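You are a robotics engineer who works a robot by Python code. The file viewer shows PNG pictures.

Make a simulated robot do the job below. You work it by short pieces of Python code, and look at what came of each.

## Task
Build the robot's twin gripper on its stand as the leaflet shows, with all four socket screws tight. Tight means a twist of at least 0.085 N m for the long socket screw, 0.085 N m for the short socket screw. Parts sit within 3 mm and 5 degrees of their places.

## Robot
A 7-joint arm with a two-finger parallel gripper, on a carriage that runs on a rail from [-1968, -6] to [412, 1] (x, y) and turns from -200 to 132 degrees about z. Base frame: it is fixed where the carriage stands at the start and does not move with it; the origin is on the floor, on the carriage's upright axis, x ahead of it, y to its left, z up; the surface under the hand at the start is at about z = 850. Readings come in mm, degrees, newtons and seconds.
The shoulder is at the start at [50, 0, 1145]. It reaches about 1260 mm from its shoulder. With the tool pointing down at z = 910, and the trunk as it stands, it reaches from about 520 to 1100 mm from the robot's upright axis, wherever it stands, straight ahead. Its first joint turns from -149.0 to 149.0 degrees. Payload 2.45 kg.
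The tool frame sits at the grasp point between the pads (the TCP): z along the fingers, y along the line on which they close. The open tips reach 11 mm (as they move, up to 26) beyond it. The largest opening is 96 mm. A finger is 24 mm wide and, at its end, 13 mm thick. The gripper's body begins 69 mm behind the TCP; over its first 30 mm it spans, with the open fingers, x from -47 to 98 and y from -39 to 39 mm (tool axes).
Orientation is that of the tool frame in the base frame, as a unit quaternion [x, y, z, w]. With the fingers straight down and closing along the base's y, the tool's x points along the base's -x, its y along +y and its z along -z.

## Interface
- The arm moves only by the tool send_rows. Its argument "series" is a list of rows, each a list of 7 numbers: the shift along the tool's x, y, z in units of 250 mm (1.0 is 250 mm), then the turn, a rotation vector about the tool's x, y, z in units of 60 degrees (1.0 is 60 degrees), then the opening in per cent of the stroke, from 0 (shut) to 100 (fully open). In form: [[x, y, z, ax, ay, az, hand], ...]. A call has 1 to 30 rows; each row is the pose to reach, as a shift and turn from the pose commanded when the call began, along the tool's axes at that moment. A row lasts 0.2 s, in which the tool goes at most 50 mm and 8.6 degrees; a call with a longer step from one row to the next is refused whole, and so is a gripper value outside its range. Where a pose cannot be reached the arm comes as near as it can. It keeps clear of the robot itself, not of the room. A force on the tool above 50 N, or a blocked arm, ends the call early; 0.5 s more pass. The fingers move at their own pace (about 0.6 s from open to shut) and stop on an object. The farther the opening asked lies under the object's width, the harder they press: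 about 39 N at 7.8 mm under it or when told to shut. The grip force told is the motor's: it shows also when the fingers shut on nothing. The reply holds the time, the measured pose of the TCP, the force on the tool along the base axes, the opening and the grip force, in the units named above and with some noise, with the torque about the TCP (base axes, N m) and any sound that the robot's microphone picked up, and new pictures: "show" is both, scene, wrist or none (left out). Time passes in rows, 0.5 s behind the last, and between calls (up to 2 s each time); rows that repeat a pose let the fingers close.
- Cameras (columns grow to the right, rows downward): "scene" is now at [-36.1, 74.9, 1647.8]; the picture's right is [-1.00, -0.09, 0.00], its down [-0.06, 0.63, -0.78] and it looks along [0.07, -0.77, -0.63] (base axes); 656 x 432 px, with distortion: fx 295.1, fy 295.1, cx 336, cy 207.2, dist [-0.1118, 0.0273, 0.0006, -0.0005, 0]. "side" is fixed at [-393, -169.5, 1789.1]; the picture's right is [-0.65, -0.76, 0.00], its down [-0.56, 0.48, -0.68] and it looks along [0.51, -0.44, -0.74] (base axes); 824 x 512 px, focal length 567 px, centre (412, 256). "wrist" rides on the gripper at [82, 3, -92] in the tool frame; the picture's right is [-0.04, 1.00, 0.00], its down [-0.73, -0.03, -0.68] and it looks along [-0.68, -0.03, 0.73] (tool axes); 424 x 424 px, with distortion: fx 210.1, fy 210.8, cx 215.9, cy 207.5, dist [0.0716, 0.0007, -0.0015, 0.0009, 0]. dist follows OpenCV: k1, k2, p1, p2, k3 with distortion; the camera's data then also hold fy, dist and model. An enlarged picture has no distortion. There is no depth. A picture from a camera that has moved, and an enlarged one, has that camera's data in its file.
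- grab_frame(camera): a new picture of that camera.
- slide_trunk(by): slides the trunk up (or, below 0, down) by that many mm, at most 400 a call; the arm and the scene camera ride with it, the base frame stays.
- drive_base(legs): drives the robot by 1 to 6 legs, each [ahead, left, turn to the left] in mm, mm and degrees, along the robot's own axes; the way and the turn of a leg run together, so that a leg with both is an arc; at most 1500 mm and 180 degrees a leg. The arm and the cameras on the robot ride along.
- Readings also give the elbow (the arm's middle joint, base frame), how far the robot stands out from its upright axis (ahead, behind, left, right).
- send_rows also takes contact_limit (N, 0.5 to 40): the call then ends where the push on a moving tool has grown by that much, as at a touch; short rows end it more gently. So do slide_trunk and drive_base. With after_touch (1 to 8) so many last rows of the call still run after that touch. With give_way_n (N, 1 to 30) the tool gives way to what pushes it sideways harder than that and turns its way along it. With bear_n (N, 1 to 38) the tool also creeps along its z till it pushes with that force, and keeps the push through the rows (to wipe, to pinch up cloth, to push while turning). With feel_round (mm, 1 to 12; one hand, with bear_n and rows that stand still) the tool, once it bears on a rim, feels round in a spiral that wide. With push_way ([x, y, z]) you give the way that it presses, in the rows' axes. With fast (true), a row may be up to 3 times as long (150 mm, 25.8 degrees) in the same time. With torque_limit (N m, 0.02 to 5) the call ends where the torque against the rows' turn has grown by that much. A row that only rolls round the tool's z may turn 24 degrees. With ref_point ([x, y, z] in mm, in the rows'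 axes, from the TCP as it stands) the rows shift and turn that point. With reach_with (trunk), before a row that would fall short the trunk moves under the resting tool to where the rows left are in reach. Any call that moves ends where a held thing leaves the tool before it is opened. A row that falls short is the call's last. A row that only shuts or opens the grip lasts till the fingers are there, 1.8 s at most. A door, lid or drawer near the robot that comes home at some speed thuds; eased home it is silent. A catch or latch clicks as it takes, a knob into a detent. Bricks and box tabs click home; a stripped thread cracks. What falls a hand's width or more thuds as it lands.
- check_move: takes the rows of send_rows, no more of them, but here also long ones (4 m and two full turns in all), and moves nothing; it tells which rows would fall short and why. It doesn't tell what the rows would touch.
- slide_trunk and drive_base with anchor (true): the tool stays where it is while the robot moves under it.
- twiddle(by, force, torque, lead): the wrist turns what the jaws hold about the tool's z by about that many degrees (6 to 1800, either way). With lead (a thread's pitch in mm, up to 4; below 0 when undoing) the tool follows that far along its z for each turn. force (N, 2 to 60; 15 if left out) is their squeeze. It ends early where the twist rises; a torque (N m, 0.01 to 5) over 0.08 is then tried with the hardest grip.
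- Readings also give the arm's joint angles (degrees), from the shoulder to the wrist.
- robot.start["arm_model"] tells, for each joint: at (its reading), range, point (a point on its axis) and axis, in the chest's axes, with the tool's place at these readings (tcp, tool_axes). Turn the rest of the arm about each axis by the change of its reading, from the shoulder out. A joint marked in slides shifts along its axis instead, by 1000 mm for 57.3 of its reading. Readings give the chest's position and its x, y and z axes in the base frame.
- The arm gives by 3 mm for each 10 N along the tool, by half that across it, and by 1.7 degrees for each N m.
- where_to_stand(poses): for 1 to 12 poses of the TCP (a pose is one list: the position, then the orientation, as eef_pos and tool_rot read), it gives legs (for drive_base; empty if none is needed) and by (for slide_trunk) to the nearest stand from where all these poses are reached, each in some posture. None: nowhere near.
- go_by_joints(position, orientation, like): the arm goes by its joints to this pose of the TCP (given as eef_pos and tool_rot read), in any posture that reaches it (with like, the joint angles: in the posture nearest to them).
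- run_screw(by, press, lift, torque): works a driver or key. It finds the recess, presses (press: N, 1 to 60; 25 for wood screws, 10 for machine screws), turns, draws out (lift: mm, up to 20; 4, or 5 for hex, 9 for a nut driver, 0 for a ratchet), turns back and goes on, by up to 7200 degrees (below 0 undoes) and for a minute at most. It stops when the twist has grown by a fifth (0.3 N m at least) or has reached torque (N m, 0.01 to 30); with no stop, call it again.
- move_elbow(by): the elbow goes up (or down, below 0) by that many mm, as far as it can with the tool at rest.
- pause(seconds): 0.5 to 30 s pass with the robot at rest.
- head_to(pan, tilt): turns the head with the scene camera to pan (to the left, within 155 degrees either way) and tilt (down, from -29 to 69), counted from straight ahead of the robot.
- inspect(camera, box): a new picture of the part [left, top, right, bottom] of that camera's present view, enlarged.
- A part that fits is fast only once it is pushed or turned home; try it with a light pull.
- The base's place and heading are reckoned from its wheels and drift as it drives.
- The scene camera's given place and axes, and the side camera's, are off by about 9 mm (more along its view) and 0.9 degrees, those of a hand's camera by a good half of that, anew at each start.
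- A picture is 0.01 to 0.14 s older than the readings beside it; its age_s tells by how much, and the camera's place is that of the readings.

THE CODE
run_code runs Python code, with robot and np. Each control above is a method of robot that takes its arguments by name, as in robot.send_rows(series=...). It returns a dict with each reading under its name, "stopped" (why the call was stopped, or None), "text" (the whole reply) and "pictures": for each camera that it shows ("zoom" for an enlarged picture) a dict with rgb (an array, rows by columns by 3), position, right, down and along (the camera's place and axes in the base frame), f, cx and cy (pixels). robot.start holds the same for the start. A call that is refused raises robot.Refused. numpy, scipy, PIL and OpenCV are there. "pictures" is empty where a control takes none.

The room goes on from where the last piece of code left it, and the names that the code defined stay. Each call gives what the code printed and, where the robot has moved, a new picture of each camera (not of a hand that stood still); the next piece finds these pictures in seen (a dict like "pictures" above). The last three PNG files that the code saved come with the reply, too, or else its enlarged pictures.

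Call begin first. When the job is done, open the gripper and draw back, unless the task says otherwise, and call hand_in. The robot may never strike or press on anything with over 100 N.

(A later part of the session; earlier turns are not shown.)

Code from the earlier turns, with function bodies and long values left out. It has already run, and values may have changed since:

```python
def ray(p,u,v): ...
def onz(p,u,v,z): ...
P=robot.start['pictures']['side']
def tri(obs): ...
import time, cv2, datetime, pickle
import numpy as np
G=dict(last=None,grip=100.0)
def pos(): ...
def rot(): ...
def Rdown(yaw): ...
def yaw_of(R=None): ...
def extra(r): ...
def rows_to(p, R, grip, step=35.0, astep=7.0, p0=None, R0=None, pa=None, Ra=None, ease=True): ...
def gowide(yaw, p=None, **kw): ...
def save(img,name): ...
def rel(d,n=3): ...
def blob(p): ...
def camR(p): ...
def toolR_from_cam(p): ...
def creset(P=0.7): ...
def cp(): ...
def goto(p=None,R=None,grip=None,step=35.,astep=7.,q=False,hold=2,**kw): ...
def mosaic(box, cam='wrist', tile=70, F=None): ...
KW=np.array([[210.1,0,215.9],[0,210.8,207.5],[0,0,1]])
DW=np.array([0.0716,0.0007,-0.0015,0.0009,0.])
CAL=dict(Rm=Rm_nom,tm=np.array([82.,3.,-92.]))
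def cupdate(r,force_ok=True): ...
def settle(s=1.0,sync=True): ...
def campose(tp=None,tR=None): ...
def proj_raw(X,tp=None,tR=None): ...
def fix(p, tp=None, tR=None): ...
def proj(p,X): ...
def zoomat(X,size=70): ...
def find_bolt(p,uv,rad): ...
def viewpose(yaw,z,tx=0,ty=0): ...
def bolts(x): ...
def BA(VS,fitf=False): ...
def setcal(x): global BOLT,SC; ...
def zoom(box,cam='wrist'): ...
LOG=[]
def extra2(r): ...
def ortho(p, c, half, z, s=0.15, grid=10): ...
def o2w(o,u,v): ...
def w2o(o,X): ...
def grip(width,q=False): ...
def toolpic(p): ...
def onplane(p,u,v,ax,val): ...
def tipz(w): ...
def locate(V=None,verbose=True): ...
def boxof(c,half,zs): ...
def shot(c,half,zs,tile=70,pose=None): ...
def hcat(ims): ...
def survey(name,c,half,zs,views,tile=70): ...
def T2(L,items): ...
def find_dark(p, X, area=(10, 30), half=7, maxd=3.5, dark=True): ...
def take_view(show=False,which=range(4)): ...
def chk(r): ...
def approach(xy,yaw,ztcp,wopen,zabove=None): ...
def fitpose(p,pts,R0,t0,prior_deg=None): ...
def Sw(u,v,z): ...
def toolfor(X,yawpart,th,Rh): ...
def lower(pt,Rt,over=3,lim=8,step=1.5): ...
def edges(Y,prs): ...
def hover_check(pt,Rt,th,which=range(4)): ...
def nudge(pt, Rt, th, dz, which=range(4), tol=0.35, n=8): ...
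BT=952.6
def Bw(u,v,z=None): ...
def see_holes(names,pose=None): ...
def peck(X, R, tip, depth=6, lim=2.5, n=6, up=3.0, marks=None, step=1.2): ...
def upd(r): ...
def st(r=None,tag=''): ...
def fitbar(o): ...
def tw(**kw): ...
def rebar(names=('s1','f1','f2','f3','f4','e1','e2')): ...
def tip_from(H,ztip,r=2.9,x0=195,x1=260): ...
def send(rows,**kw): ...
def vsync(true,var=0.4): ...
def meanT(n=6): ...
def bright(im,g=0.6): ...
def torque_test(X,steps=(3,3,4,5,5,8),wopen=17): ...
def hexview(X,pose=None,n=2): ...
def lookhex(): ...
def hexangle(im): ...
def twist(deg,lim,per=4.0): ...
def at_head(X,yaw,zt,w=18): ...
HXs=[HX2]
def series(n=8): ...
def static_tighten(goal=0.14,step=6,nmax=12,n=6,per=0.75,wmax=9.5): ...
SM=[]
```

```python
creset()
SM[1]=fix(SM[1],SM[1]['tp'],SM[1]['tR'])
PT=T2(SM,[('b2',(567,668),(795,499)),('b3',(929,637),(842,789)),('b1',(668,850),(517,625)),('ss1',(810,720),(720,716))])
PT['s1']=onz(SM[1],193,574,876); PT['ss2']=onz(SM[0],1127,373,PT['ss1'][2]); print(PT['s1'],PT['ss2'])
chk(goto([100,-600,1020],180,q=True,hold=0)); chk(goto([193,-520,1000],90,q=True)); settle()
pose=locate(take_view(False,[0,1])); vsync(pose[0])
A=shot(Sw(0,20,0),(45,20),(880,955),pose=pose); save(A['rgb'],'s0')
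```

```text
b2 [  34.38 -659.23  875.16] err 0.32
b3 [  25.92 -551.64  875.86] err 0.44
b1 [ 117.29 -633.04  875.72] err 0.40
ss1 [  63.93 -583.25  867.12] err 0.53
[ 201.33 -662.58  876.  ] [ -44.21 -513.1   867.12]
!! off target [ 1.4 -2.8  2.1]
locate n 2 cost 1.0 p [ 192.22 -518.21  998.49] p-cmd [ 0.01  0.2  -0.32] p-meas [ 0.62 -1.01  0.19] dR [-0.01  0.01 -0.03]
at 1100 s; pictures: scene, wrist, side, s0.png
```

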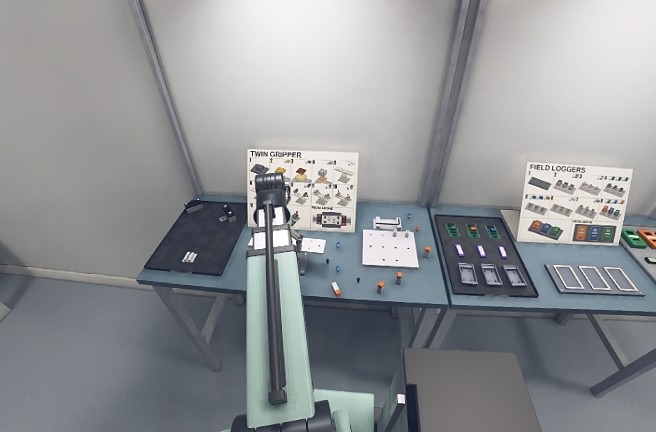

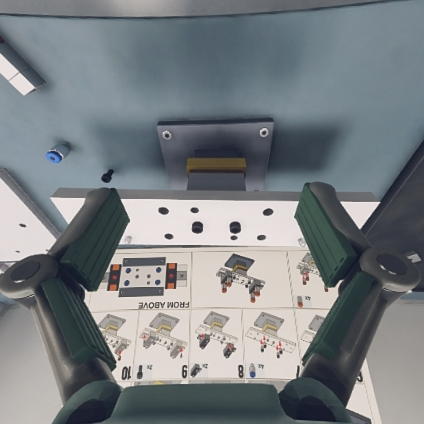

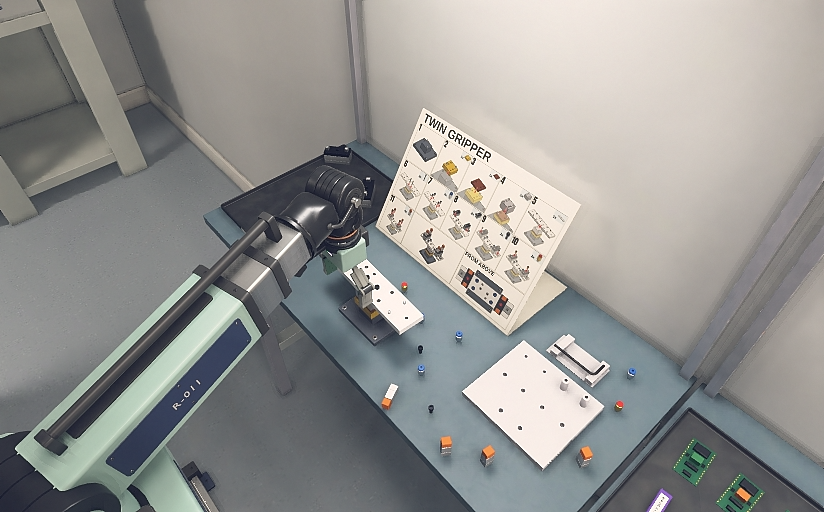

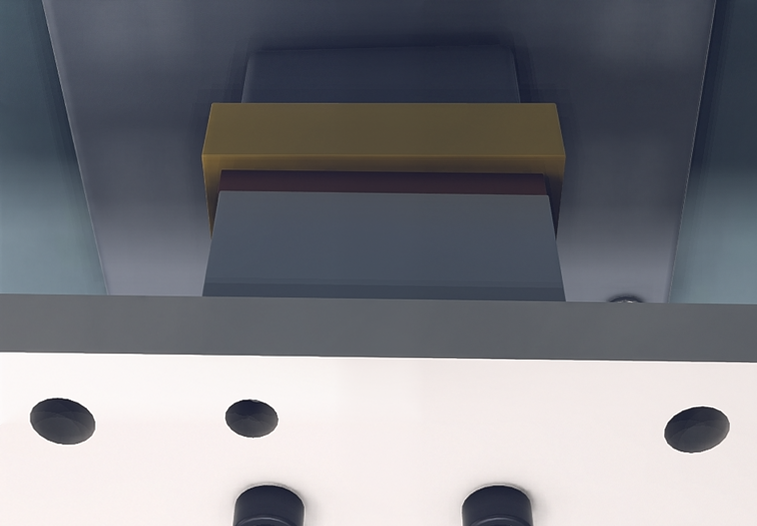

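```python
for n,a,b,z in [('yellow bot',(211,103),(556,103),888.5),('yellow top',(202,156),(565,155),904.5),('red bot',(222,170),(544,173),904.5),('grey bot',(219,191),(549,195),910.6),('bar top',(0,352),(756,362),952.9),('post',(252,47),(512,44),862)]:
    p1=onz(A,*a,z);p2=onz(A,*b,z); d=p2-p1; print(n,(p1+p2)/2,'len %.1f ang %.2f'%(np.linalg.norm(d),np.degrees(np.arctan2(d[1],d[0]))))
```

```text
yellow bot [ 194.63 -547.28  888.5 ] len 56.4 ang -1.36
yellow top [ 194.63 -547.2   904.5 ] len 56.0 ang -1.17
red bot [ 194.52 -550.08  904.5 ] len 50.1 ang -1.97
grey bot [ 194.69 -550.    910.6 ] len 50.2 ang -2.17
bar top [ 194.14 -546.32  952.9 ] len 95.3 ang -2.32
post [ 194.24 -550.8   862.  ] len 46.9 ang -0.64
at 1100 s; pictures: none, as the robot has not moved
```

```python
chk(goto([193.6,-574.4,1020],40,grip=70/.96,q=True,hold=0)); chk(goto([193.6,-574.4,1000],0.3,q=True)); settle()
vsync(pos(),0.5)
r=chk(goto([193.6,-574.4,942.5+tipz(56)],0.3,step=6,contact_limit=5))
grip(58); r=grip(52); settle(1,sync=False); st()
r=grip(70); chk(goto(cp()+[0,0,45],step=12,q=True))
chk(goto([193,-575,1025],90,grip=20/.96,q=True)); settle(); pose=rebar(('f1','f2','f3','f4','e1','e2')); vsync(pose[0])
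```

```text
t 1107.6 p [ 194.6 -575.1  968.3] yaw 0.11 zax [0.0, 0.0, -1.0] F [0.2, -0.1, 0.1] T [0.0, -0.02, -0.01] w 69.4 gf 0.0
grip t 1108.9 p [ 193.4 -574.1  967.1] yaw 0.11 zax [0.0, 0.0, -1.0] F [-0.7, 0.8, 0.0] T [0.01, 0.0, 0.01] w 57.7 gf 0.4
grip t 1110.4 p [ 191.7 -574.8  968.2] yaw 0.11 zax [-0.0, 0.002, -1.0] F [-0.5, 2.7, -0.4] T [0.07, -0.01, 0.01] w 56.0 gf 18.6
 t 1111.4 p [ 191.7 -574.9  968.2] yaw 0.11 zax [0.002, 0.002, -1.0] F [1.2, 3.0, 0.9] T [0.02, 0.0, -0.02] w 56.0 gf 18.2
grip t 1112.7 p [ 191.7 -574.9  968.2] yaw 0.11 zax [0.002, 0.002, -1.0] F [0.0, -0.1, 0.5] T [0.0, -0.01, 0.01] w 69.5 gf 0.2
locate n 2 cost 0.9 p [ 192.92 -574.47 1024.03] p-cmd [-0.07  0.48 -0.84] p-meas [0.02 0.13 0.23] dR [-0.01  0.09  0.03]
bar c [ 193.48 -574.56] ang 0.04 scale 0.9986
at 1119 s; pictures: scene, wrist, side, 1436_zoom.png, 1437_zoom.png, 1438_zoom.png
```

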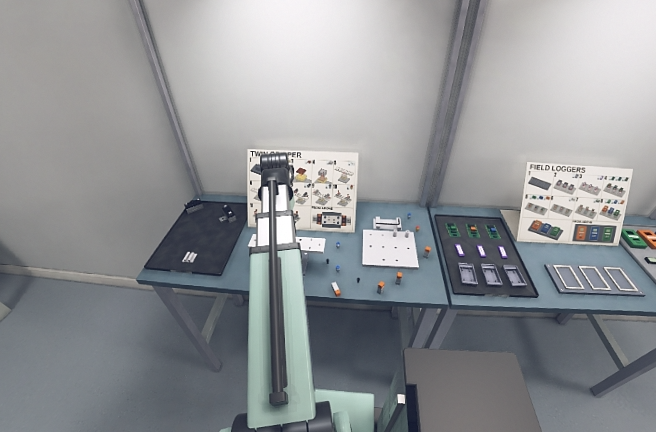

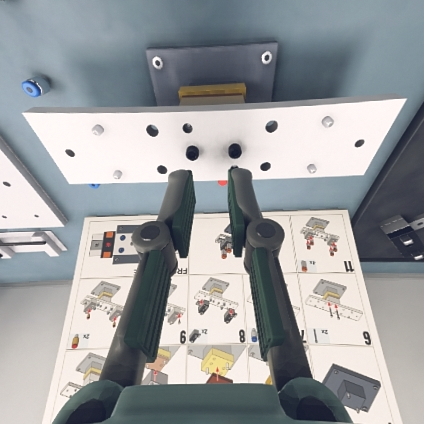

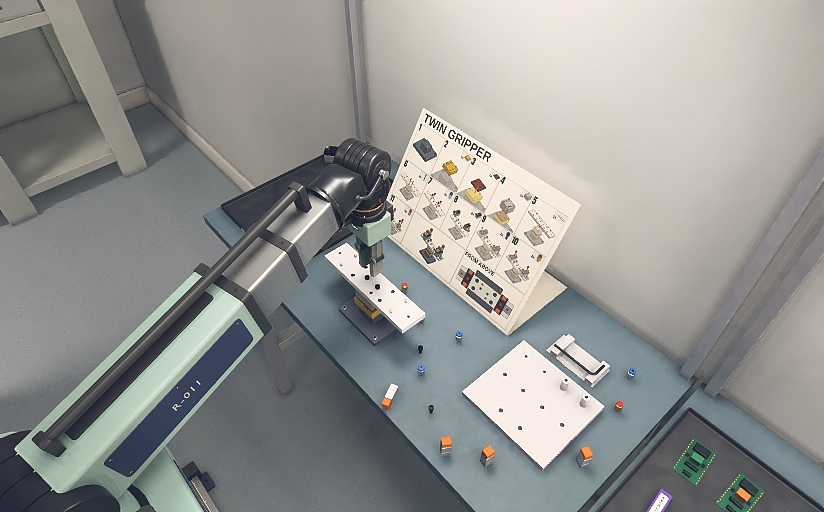

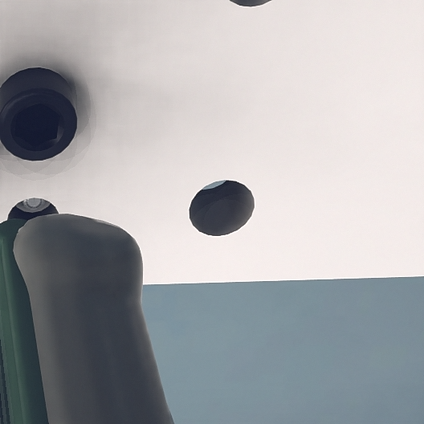

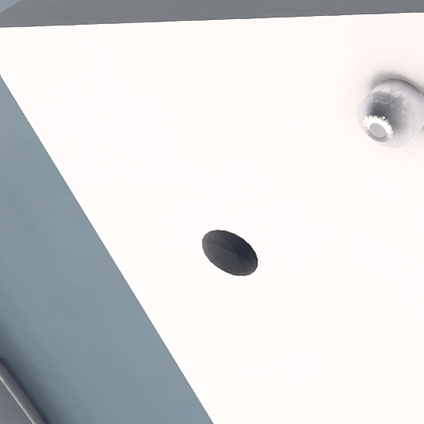

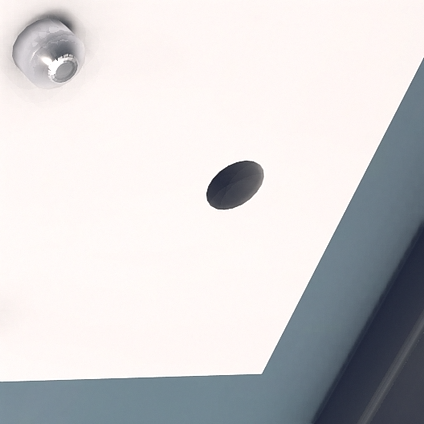

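```python
b=PT['b2']
chk(goto([b[0],b[1],1010],180,grip=26/.96,q=True)); chk(goto([b[0],b[1],940],180)); settle()
p=fix(zoomat(np.r_[b[:2],865])); save(p['rgb'],'s0')
chk(goto([b[0],b[1],908],180,step=8,contact_limit=4)); settle(0.6)
H=toolpic(zoom([175,130,245,200])); Hw=fix(H); save(H['rgb'],'h')
p2=zoom([440,310,480,350],'side')
```

```text
t 1123.9 p [  34.7 -657.   938.9] yaw 180.00 zax [0.0, 0.0, -1.0] F [0.1, -0.8, -0.2] T [0.01, -0.01, 0.03] w 26.0 gf 0.1
 t 1126.9 p [  34.2 -659.8  907.8] yaw 180.00 zax [0.0, 0.0, -1.0] F [-0.4, -0.5, -0.2] T [-0.02, 0.01, 0.02] w 26.0 gf 0.0
at 1128 s; pictures: scene, wrist, side, s0.png, h.png
```

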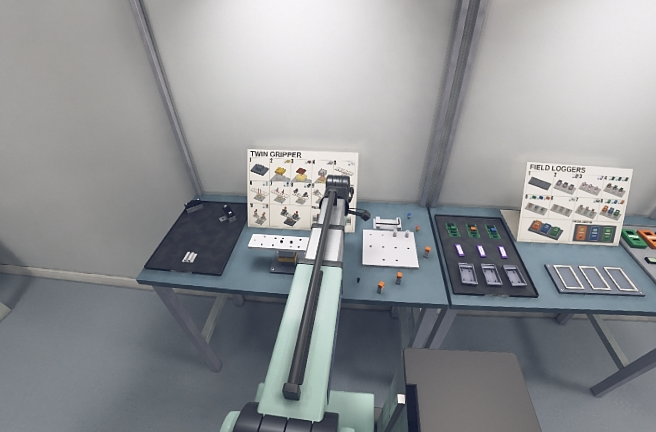

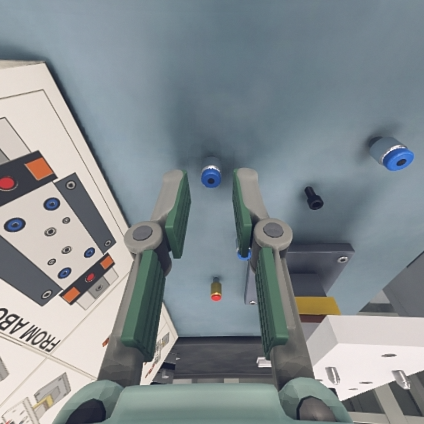

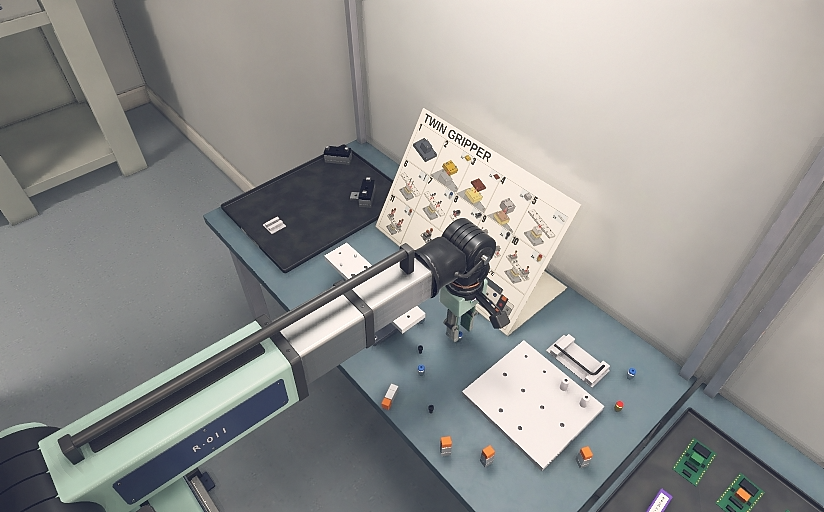

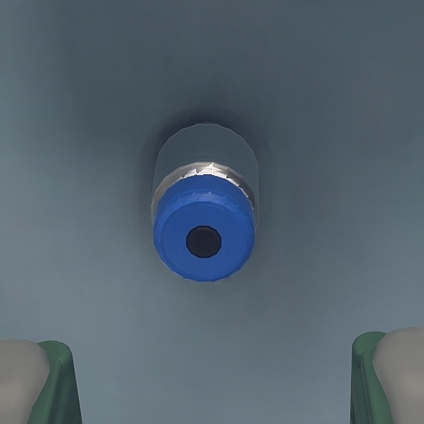

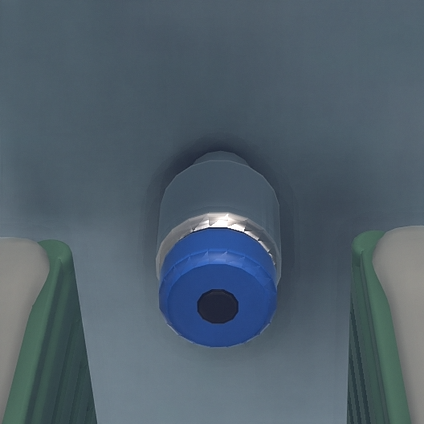

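```python
zt=(pos()[2]+cp()[2])/2-875.5
c=onplane(H,217,306,2,zt); print('top',c,'cap dia',onplane(H,277,303,2,zt+0.7)[1]-onplane(H,159,303,2,zt+0.7)[1])
print('body dia',onplane(H,282,262,2,zt+7)[1]-onplane(H,156,262,2,zt+7)[1])
print('body bottom',onplane(H,218,159,0,c[0]+6.7)[2]-zt,'body top',onplane(H,218,213,0,c[0]+7)[2]-zt,'stud',onplane(H,218,151,0,c[0]+3.8)[2]-zt)
```

```text
top [-0.53 -0.13 32.18] cap dia 12.329921628816473
body dia 13.562595434448962
body bottom 18.391635997159142 body top 6.719665793287248 stud 25.387193147936784
at 1128 s; pictures: none, as the robot has not moved
```

```python
def spot_tool(z,area=(6,20),xy=(0,0),**kw):
    X=np.array([xy[0],xy[1],z],float)
    Y=CAL['Rm'].inv().apply(X-CAL['tm']); uv=cv2.projectPoints(Y[None],np.zeros(3),np.zeros(3),KW,DW)[0][0,0]
    H=toolpic(zoom([uv[0]-35,uv[1]-35,uv[0]+35,uv[1]+35])); G['H']=H
    f=find_dark(H,X,area,half=kw.get('half',6),maxd=kw.get('maxd',4.5))
    return None if f is None else f[0]
def zest(): return (pos()[2]+cp()[2])/2
def pick_fit(b,yaw,ztop=875.5,depth=15,w=13.5,wopen=26,spot=spot_tool):
    b=np.array(b,float)
    chk(goto([b[0],b[1],ztop+33],yaw,grip=wopen/.96,step=15,q=True)); settle(0.6)
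    c=spot(zest()-ztop); print('offset',c)
    X=(pos()+cp())/2+rot().apply(c)
    chk(goto([X[0],X[1],ztop-depth+tipz(w)],yaw,step=4,contact_limit=3,q=True)); settle(0.6)
    zt=zest()-ztop; c=spot(zt); print('offset',c)
    if abs(c[1])>1.0:
        chk(goto(cp()+rot().apply([c[0],c[1],0])*0.7,yaw,step=2,q=True)); settle(0.5); zt=zest()-ztop; c=spot(zt); print('offset',c)
    grip(w+3,q=True); r=grip(0)
    chk(goto(cp()+[0,0,12],yaw,step=4,q=True)); settle(0.5)
    c=spot(zt); print('in hand',c,'w',G['last']['grip_width']); return c
c=pick_fit(PT['b2'],180); save(G['H']['rgb'],'h0')
chk(goto([PT['b2'][0],PT['b2'][1],1015],180,q=True))
X=Bw(42,16); chk(goto([X[0],X[1],1015],180,q=True)); chk(goto([X[0],X[1],998],180,q=True)); settle()
tip=np.array([c[0],c[1],c[2]+26.5])
ok=peck(X,180,tip,depth=5,marks=['f1','f3','h1'])
r=settle(0.6,sync=False); print(r['mean force'])
H=toolpic(zoom([175,130,245,200])); save(H['rgb'],'h')
```

```text
offset [-0.7  -0.12 32.4 ]
offset [-0.18  0.74 10.94]
grip t 1134.4 p [  35.1 -660.6  886.5] yaw 180.00 zax [0.0, 0.0, -1.0] F [0.4, -0.2, 0.4] T [0.01, -0.02, -0.02] w 13.3 gf 38.8
in hand [-0.27 -0.1  10.94] w 13.3
  hover true-cmd [-1.16  0.08] bias [-0.58  0.04]
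   >> stopped in row 9: contact
STOP t 1146.1 p [ 236.6 -558.2  987.9] yaw 180.00 zax [0.0, 0.0, -1.0] F [1.9, -0.3, -0.5] T [0.0, -0.03, -0.01] w 13.3 gf 38.8
 peck 0 dz -2.4 xy [1.4  0.23] F [1.9, -0.3, -0.5]
  hover true-cmd [-0.79 -0.08] bias [-0.65  0.  ]
 peck 1 dz -3.6 xy [ 1.1  -0.27] F [0.5, -0.1, -0.1]
[0.68, 0.31, -0.05]
at 1152 s; pictures: scene, wrist, side, h0.png, h.png
```

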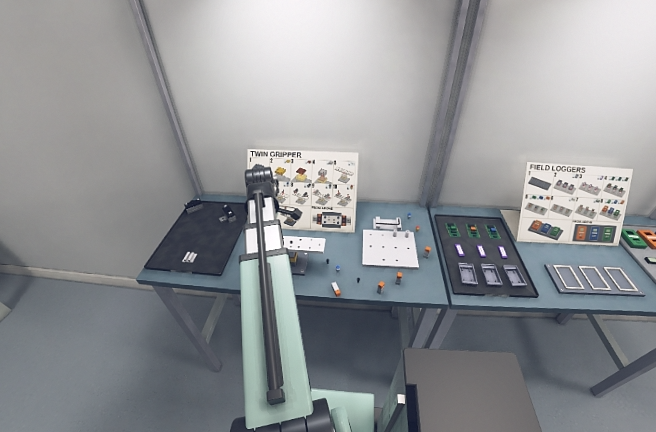

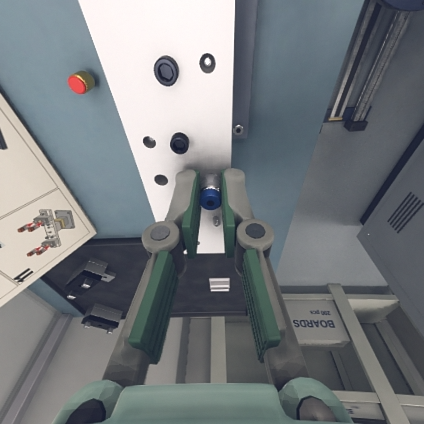

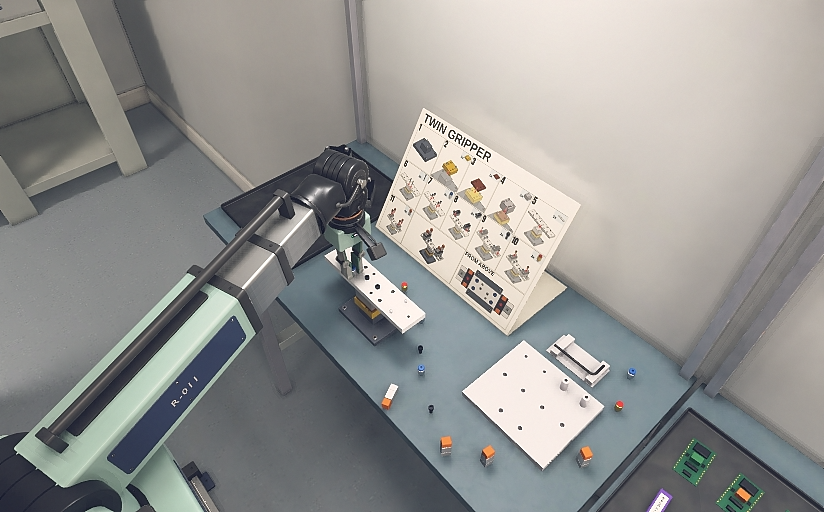

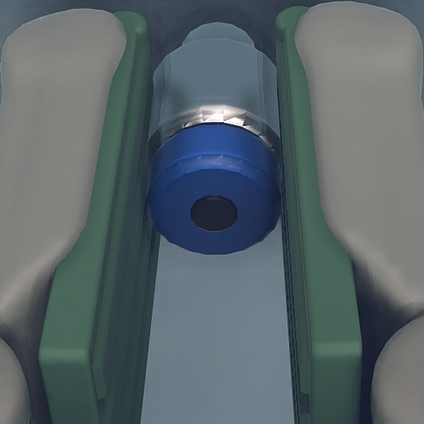

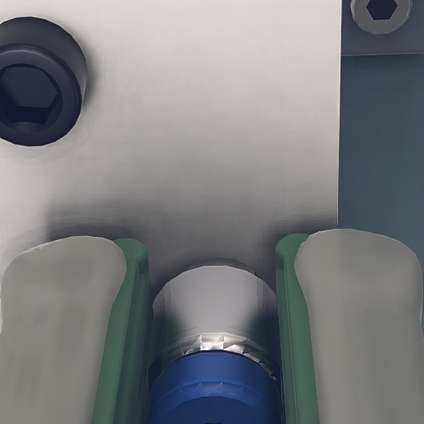

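```python
zb=X[2]+tip[2]
def pushsteps(zb,n=6,d=1.5,fmax=12,R=None):
    for k in range(n):
        r=goto(cp()-[0,0,d],R,step=0.75,q=True,hold=3)
        F=np.array(r['mean force']); print('  cmd %.1f meas %.1f'%(zb-cp()[2],zb-pos()[2]),'F',F,'T',r['wrist_torque'])
        if F[2]>fmax or r['stopped']: break
pushsteps(zb,n=6)
H=toolpic(zoom([175,150,245,220])); save(H['rgb'],'h')
```

```text
cmd 6.3 meas 6.8 F [1.1  0.31 0.31] T [-0.01, -0.05, -0.01]
  cmd 7.7 meas 7.3 F [0.26 0.32 0.47] T [0.0, 0.01, 0.0]
  cmd 9.2 meas 8.8 F [2.67 0.51 0.45] T [0.04, -0.07, 0.02]
   >> heard: snap
  cmd 10.7 meas 9.5 F [1.66 0.86 5.58] T [0.02, 0.01, -0.03]
  cmd 12.2 meas 9.5 F [ 0.97 -0.06  7.92] T [0.02, -0.02, -0.02]
!! off target [ 0.62 -0.85 -4.18]
  cmd 13.7 meas 9.5 F [ 3.33 -0.45 13.54] T [-0.03, 0.0, -0.01]
at 1161 s; pictures: scene, wrist, side, h.png
```

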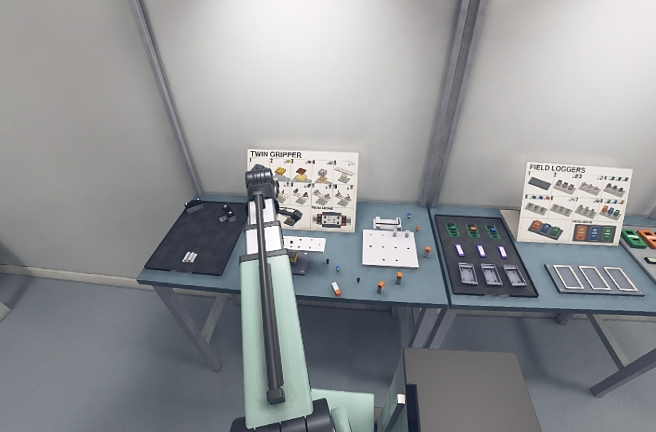

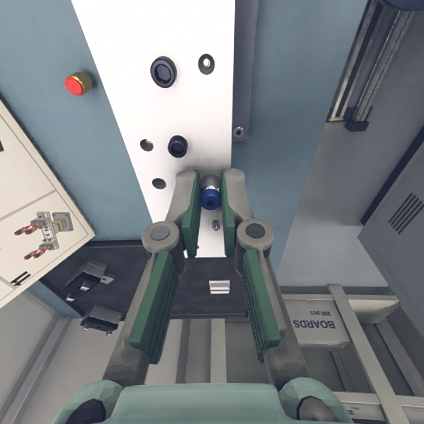

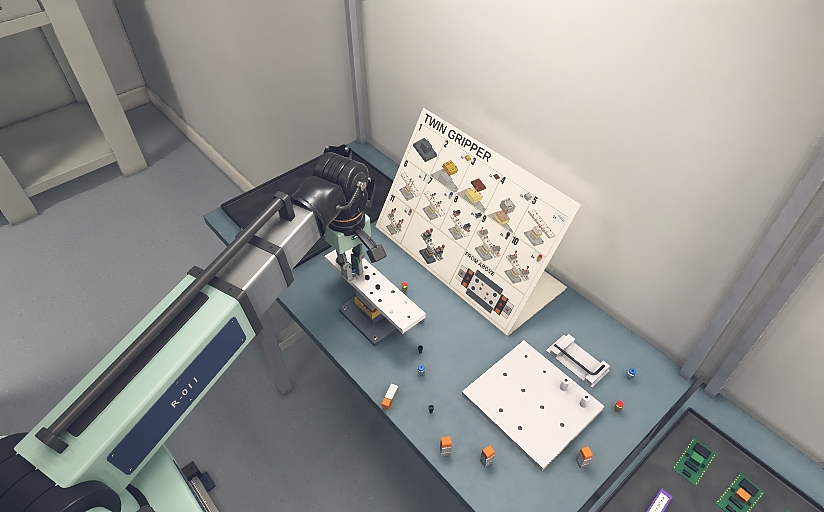

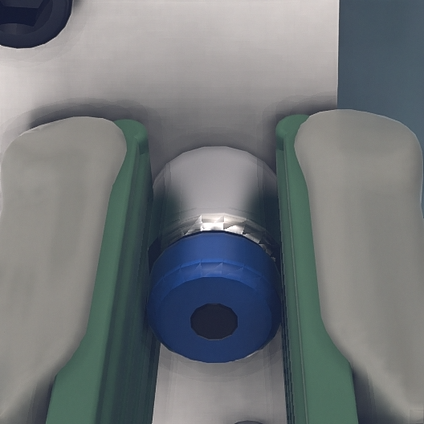

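```python
def pulltest(R=None,n=8,d=1.0,f=1.8):
    # back off in small steps until a light pull shows
    for k in range(n):
        r=goto(cp()+[0,0,d],R,step=0.5,q=True,hold=4); F=np.array(r['mean force']); print('  up z %.1f'%pos()[2],'Fz',F[2])
        if F[2]<-f: return True
    return False
goto(cp()+[0,0,3],step=1,q=True)
ok=pulltest(); print('holds',ok)
grip(21); chk(goto(cp()+[0,0,35],step=10,q=True))
```

```text
up z 980.8 Fz 5.22
  up z 980.8 Fz -0.21
  up z 982.3 Fz -2.6
holds True
grip t 1168.9 p [ 234.8 -559.6  981.8] yaw 180.00 zax [0.0, -0.006, -1.0] F [-0.1, 0.1, 0.5] T [-0.02, -0.03, -0.01] w 20.6 gf 0.1
at 1171 s; pictures: scene, wrist, side
```

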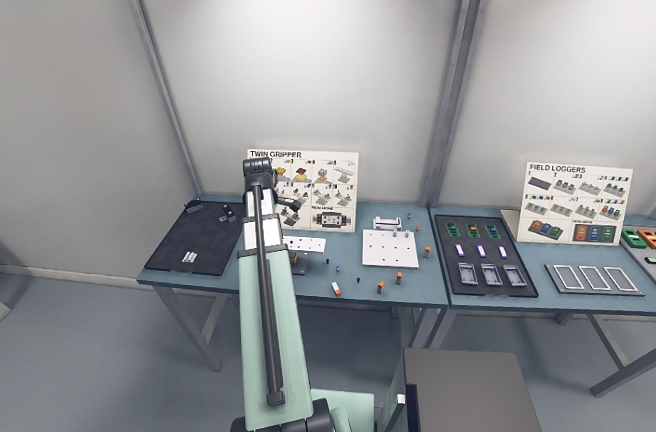

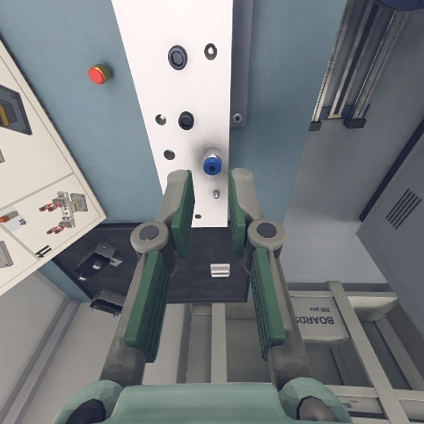

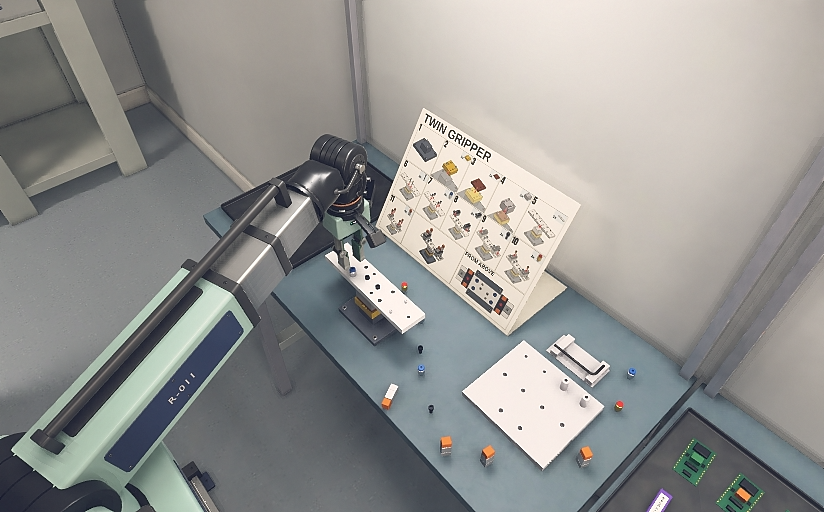

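```python
def rebar_at(names,z=1030):
    chk(goto([193,-575,z],90,q=True)); settle(); pose=rebar(names); vsync(pose[0]); return pose
def insert_snap(X,yaw,c,L,marks,stud=9.0,wopen=21,zhover=1020,fmax=9):
    chk(goto([X[0],X[1],zhover],yaw,q=True)); settle(0.5)
    tip=np.array([c[0],c[1],c[2]+L]); zb=X[2]+tip[2]
    chk(goto([X[0],X[1],zb+9],yaw,q=True,step=10)); settle(0.5)
    ok=peck(X,yaw,tip,depth=5,marks=marks,lim=3)
    assert ok
    n0=len(LOG)
    for k in range(8):
        r=goto(cp()-[0,0,1.5],None,step=0.75,q=True,hold=3)
        F=np.array(r['mean force']); print('  cmd %.1f meas %.1f'%(zb-cp()[2],zb-pos()[2]),'F',F)
        if F[2]>fmax or r['stopped']: break
    snap=any('heard' in l['text'] for l in LOG[n0-3:]); print('snap',snap,'depth %.1f'%(zb-pos()[2]))
    goto(cp()+[0,0,max(0,F[2]*0.3-0.5)],step=1,q=True)
    hold=pulltest(n=5); print('holds',hold)
    if hold:
        grip(wopen,q=True); chk(goto(cp()+[0,0,35],step=10,q=True))
    return hold
rebar_at(('f1','f3','f4','e1','e2'))
b=PT['b3']; chk(goto([b[0],b[1],1020],90,grip=24/.96,q=True)); chk(goto([b[0],b[1],960],90,q=True)); settle(0.5)
c=pick_fit(b,90,depth=14,wopen=24)
chk(goto([b[0]-3,b[1],1020],90,q=True,step=20))
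insert_snap(Bw(42,-16),180,c,26.5,['f1','f3','h1'])
```

```text
locate n 2 cost 0.9 p [ 192.3  -575.09 1029.95] p-cmd [-0.64 -0.   -0.1 ] p-meas [-0.1   0.41 -0.25] dR [-0.01  0.04 -0.08]
bar c [ 192.96 -574.69] ang -0.47 scale 0.9984
!! off target [-2.68  0.66 -2.6 ]
offset [-3.61 -0.44 32.13]
offset [ 0.38  1.41 11.75]
offset [ 0.78  0.42 11.16]
grip t 1188.1 p [  25.6 -555.2  886.2] yaw 90.32 zax [0.006, -0.003, -1.0] F [-0.2, 0.2, -0.1] T [-0.02, 0.0, -0.01] w 13.7 gf 38.5
in hand None w 13.7
Traceback (most recent call last):
  File "code84", line 25, in <module>
    insert_snap(Bw(42,-16),180,c,26.5,['f1','f3','h1'])
    ~~~~~~~~~~~^^^^^^^^^^^^^^^^^^^^^^^^^^^^^^^^^^^^^^^^
  File "code84", line 6, in insert_snap
    tip=np.array([c[0],c[1],c[2]+L]); zb=X[2]+tip[2]
                  ~^^^
TypeError: 'NoneType' object is not subscriptable
at 1196 s; pictures: scene, wrist, side, 1511_zoom.png, 1514_zoom.png, 1521_zoom.png
```

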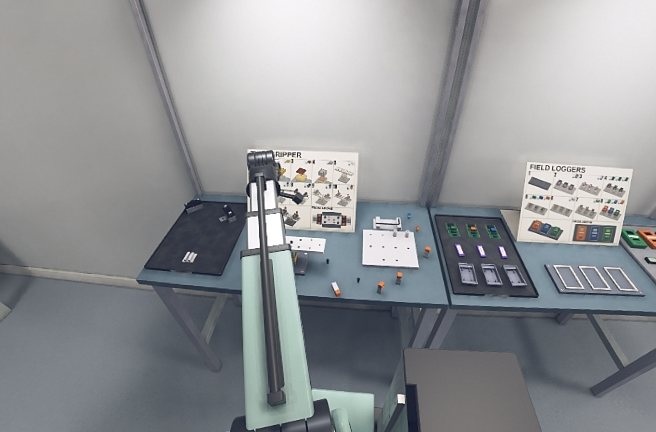

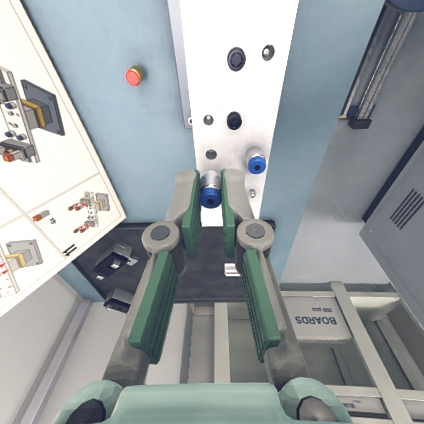

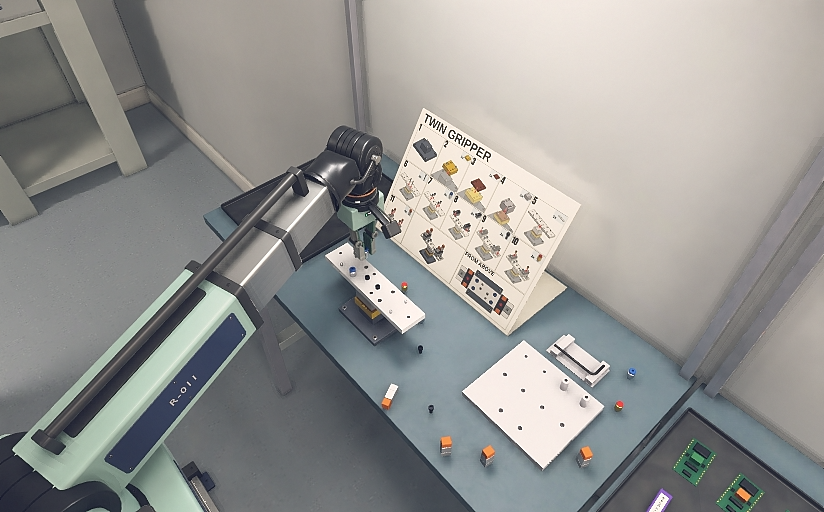

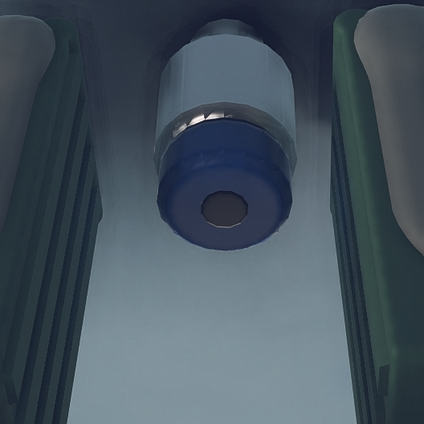

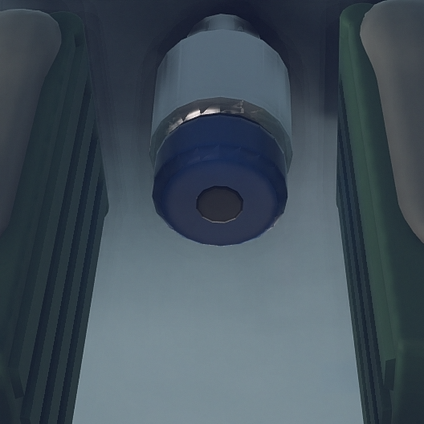

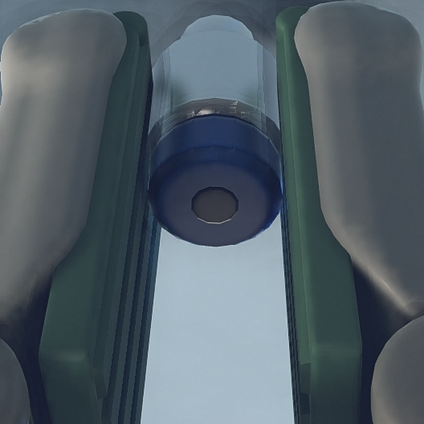

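```python
def spot_col(z,fn,area,half=6,maxd=4.5,xy=(0,0),dark=True):
    X=np.array([xy[0],xy[1],z],float)
    Y=CAL['Rm'].inv().apply(X-CAL['tm']); uv=cv2.projectPoints(Y[None],np.zeros(3),np.zeros(3),KW,DW)[0][0,0]
    H=toolpic(zoom([uv[0]-35,uv[1]-35,uv[0]+35,uv[1]+35])); G['H']=H
    g=fn(H['rgb'].astype(float)).clip(0,255).astype(np.uint8)
    f=find_dark(dict(H,rgb=np.dstack([g]*3)),X,area,half=half,maxd=maxd,dark=dark)
    return None if f is None else f[0]
def spot_blue(z): return spot_col(z,lambda I:2*(I[...,2]-I[...,0])+20,(6,20))
c=spot_blue(11.2); print(c)
insert_snap(Bw(42,-16),180,c,26.5,['f1','f3','h1'])
```

```text
[ 0.41 -0.05 11.2 ]
  hover true-cmd [0.8  1.39] bias [0.4  0.69]
 peck 0 dz -4.0 xy [0.27 0.39] F [1.5, -0.6, -0.5]
  cmd 6.3 meas 6.2 F [ 0.23  0.04 -0.13]
  cmd 8.1 meas 10.0 F [0.45 0.18 0.31]
   >> heard: snap
  cmd 9.6 meas 9.9 F [1.83 0.5  2.98]
  cmd 11.1 meas 9.9 F [1.96 0.05 5.22]
  cmd 12.6 meas 9.9 F [ 2.25 -0.23 10.23]
snap True depth 9.9
  up z 980.7 Fz 2.76
  up z 980.7 Fz 0.11
  up z 980.7 Fz -2.7
holds True
at 1221 s; pictures: scene, wrist, side, 1526_zoom.png, 1533_zoom.png
```

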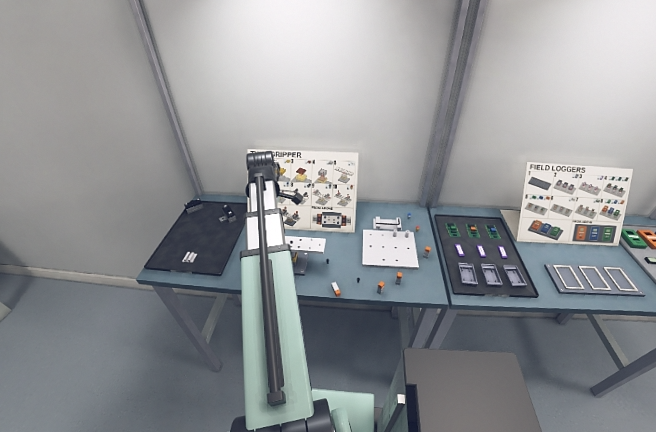

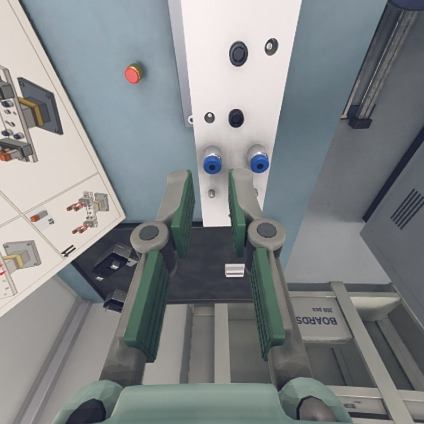

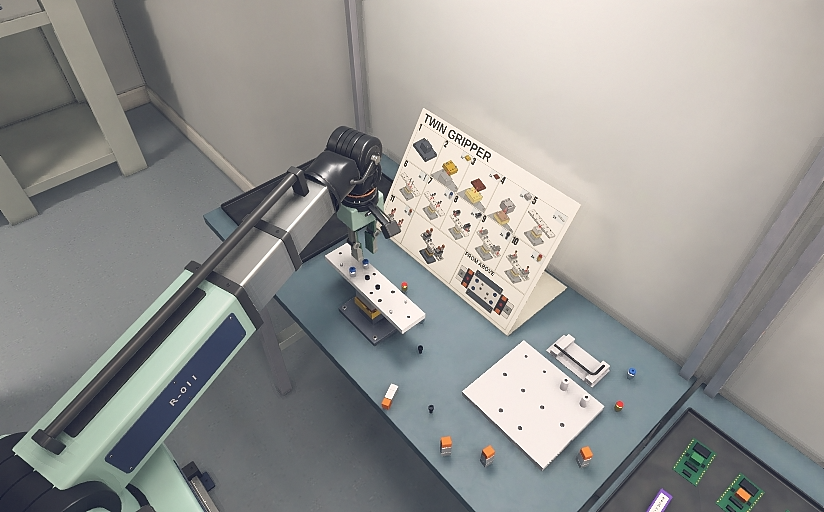

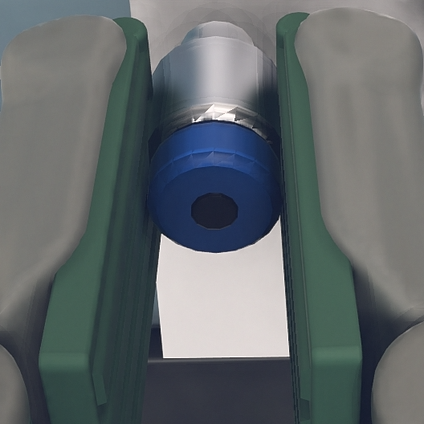

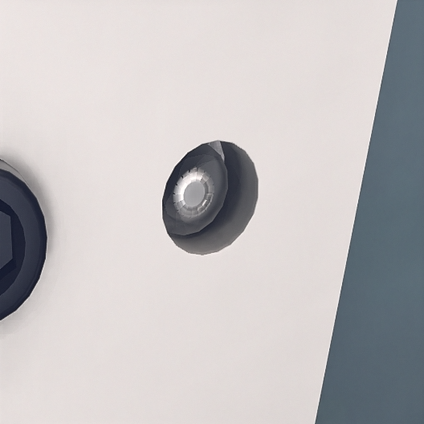

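```python
for uv in [(620,325),(660,355),(683,377),(566,287),(700,383),(360,140)]: print(uv,onz(P,*uv,849))
chk(goto([0,-620,1040],120,q=True,hold=0))
SN=[]
for p_ in ([-190,-760,990],[-290,-740,990]):
    chk(goto(p_,90,grip=100,q=True)); settle()
    SN.append(fix(mosaic([70,60,360,290],tile=140)))
save(SN[0]['rgb'],'s0'); save(SN[1]['rgb'],'s1')
```

```text
(620, 325) [-157.91 -929.5   849.  ]
(660, 355) [-250.97 -928.38  849.  ]
(683, 377) [-306.6  -918.58  849.  ]
(566, 287) [ -22.98 -925.67  849.  ]
(700, 383) [-334.31 -931.18  849.  ]
(360, 140) [ 686.77 -911.43  849.  ]
at 1230 s; pictures: scene, wrist, side, s0.png, s1.png
```

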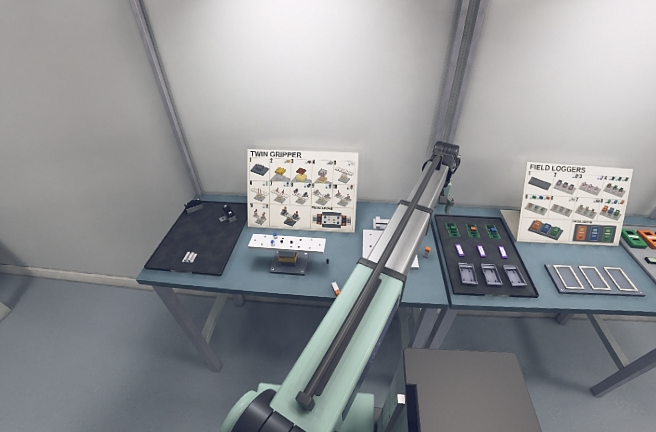

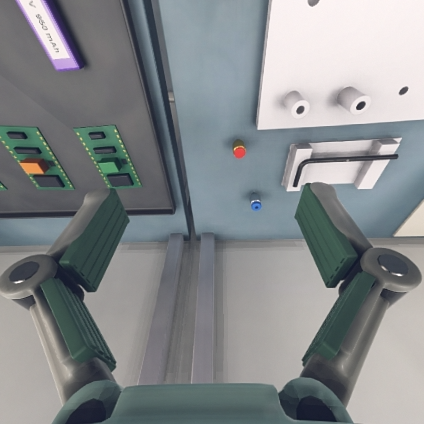

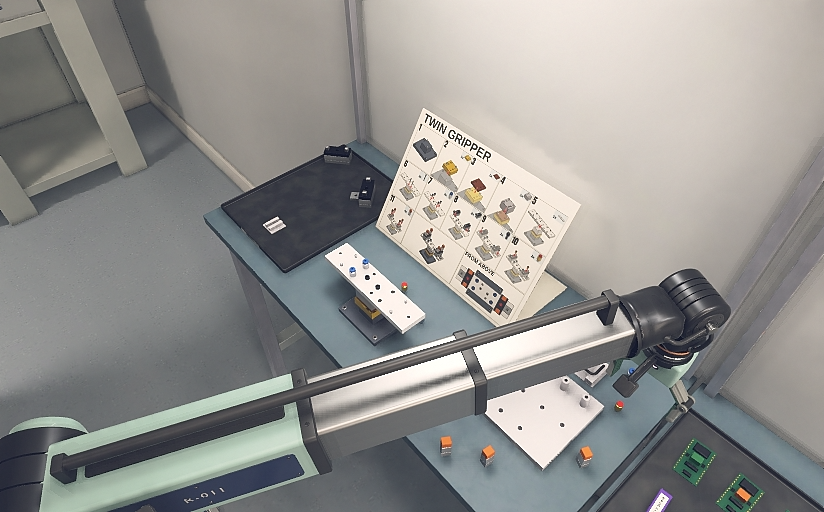

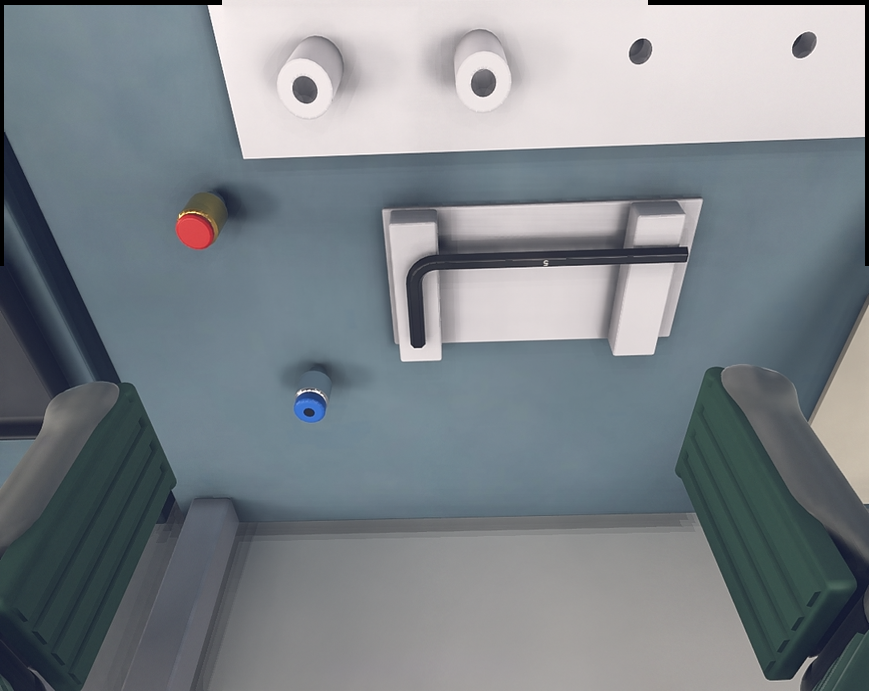

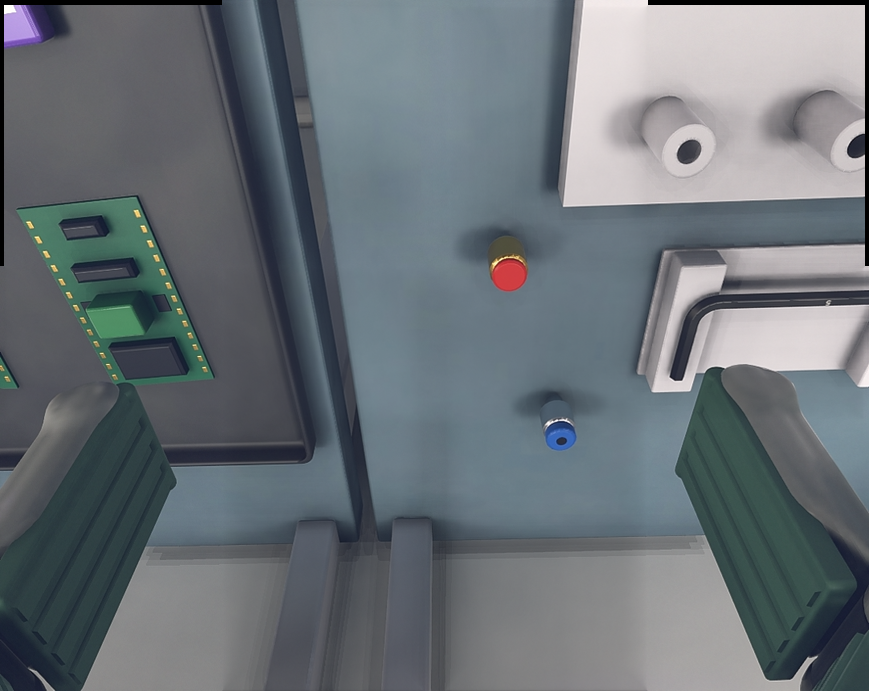

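```python
Q=T2(SN,[('b4',(309,412),(561,441)),('s2',(195,232),(509,275)),('post',(231,498),(431,518)),('post2',(193,498),(393,518)),('rackc',(243,159),(563,207))])
print(onz(SN[0],500,517,849))
for uv in [(640,51),(804,45)]: print(onz(SN[0],*uv,Q['rackc'][2]))
print(robot.check_move(series=rows_to([Q['b4'][0],Q['b4'][1],887],Rdown(90),100,step=1000,astep=100))['text'])
```

```text
b4 [-238.76 -843.88  874.85] err 0.30
s2 [-263.19 -769.73  872.61] err 0.43
post [-295.07 -921.13  849.1 ] err 0.36
post2 [-315.07 -921.99  847.83] err 0.33
rackc [-245.69 -751.29  862.54] err 0.36
[-158.43 -940.63  849.  ]
[-128.19 -725.92  862.54]
[ -82.98 -725.81  862.54]
every row is in reach
at 1230 s; pictures: scene, wrist, side
```

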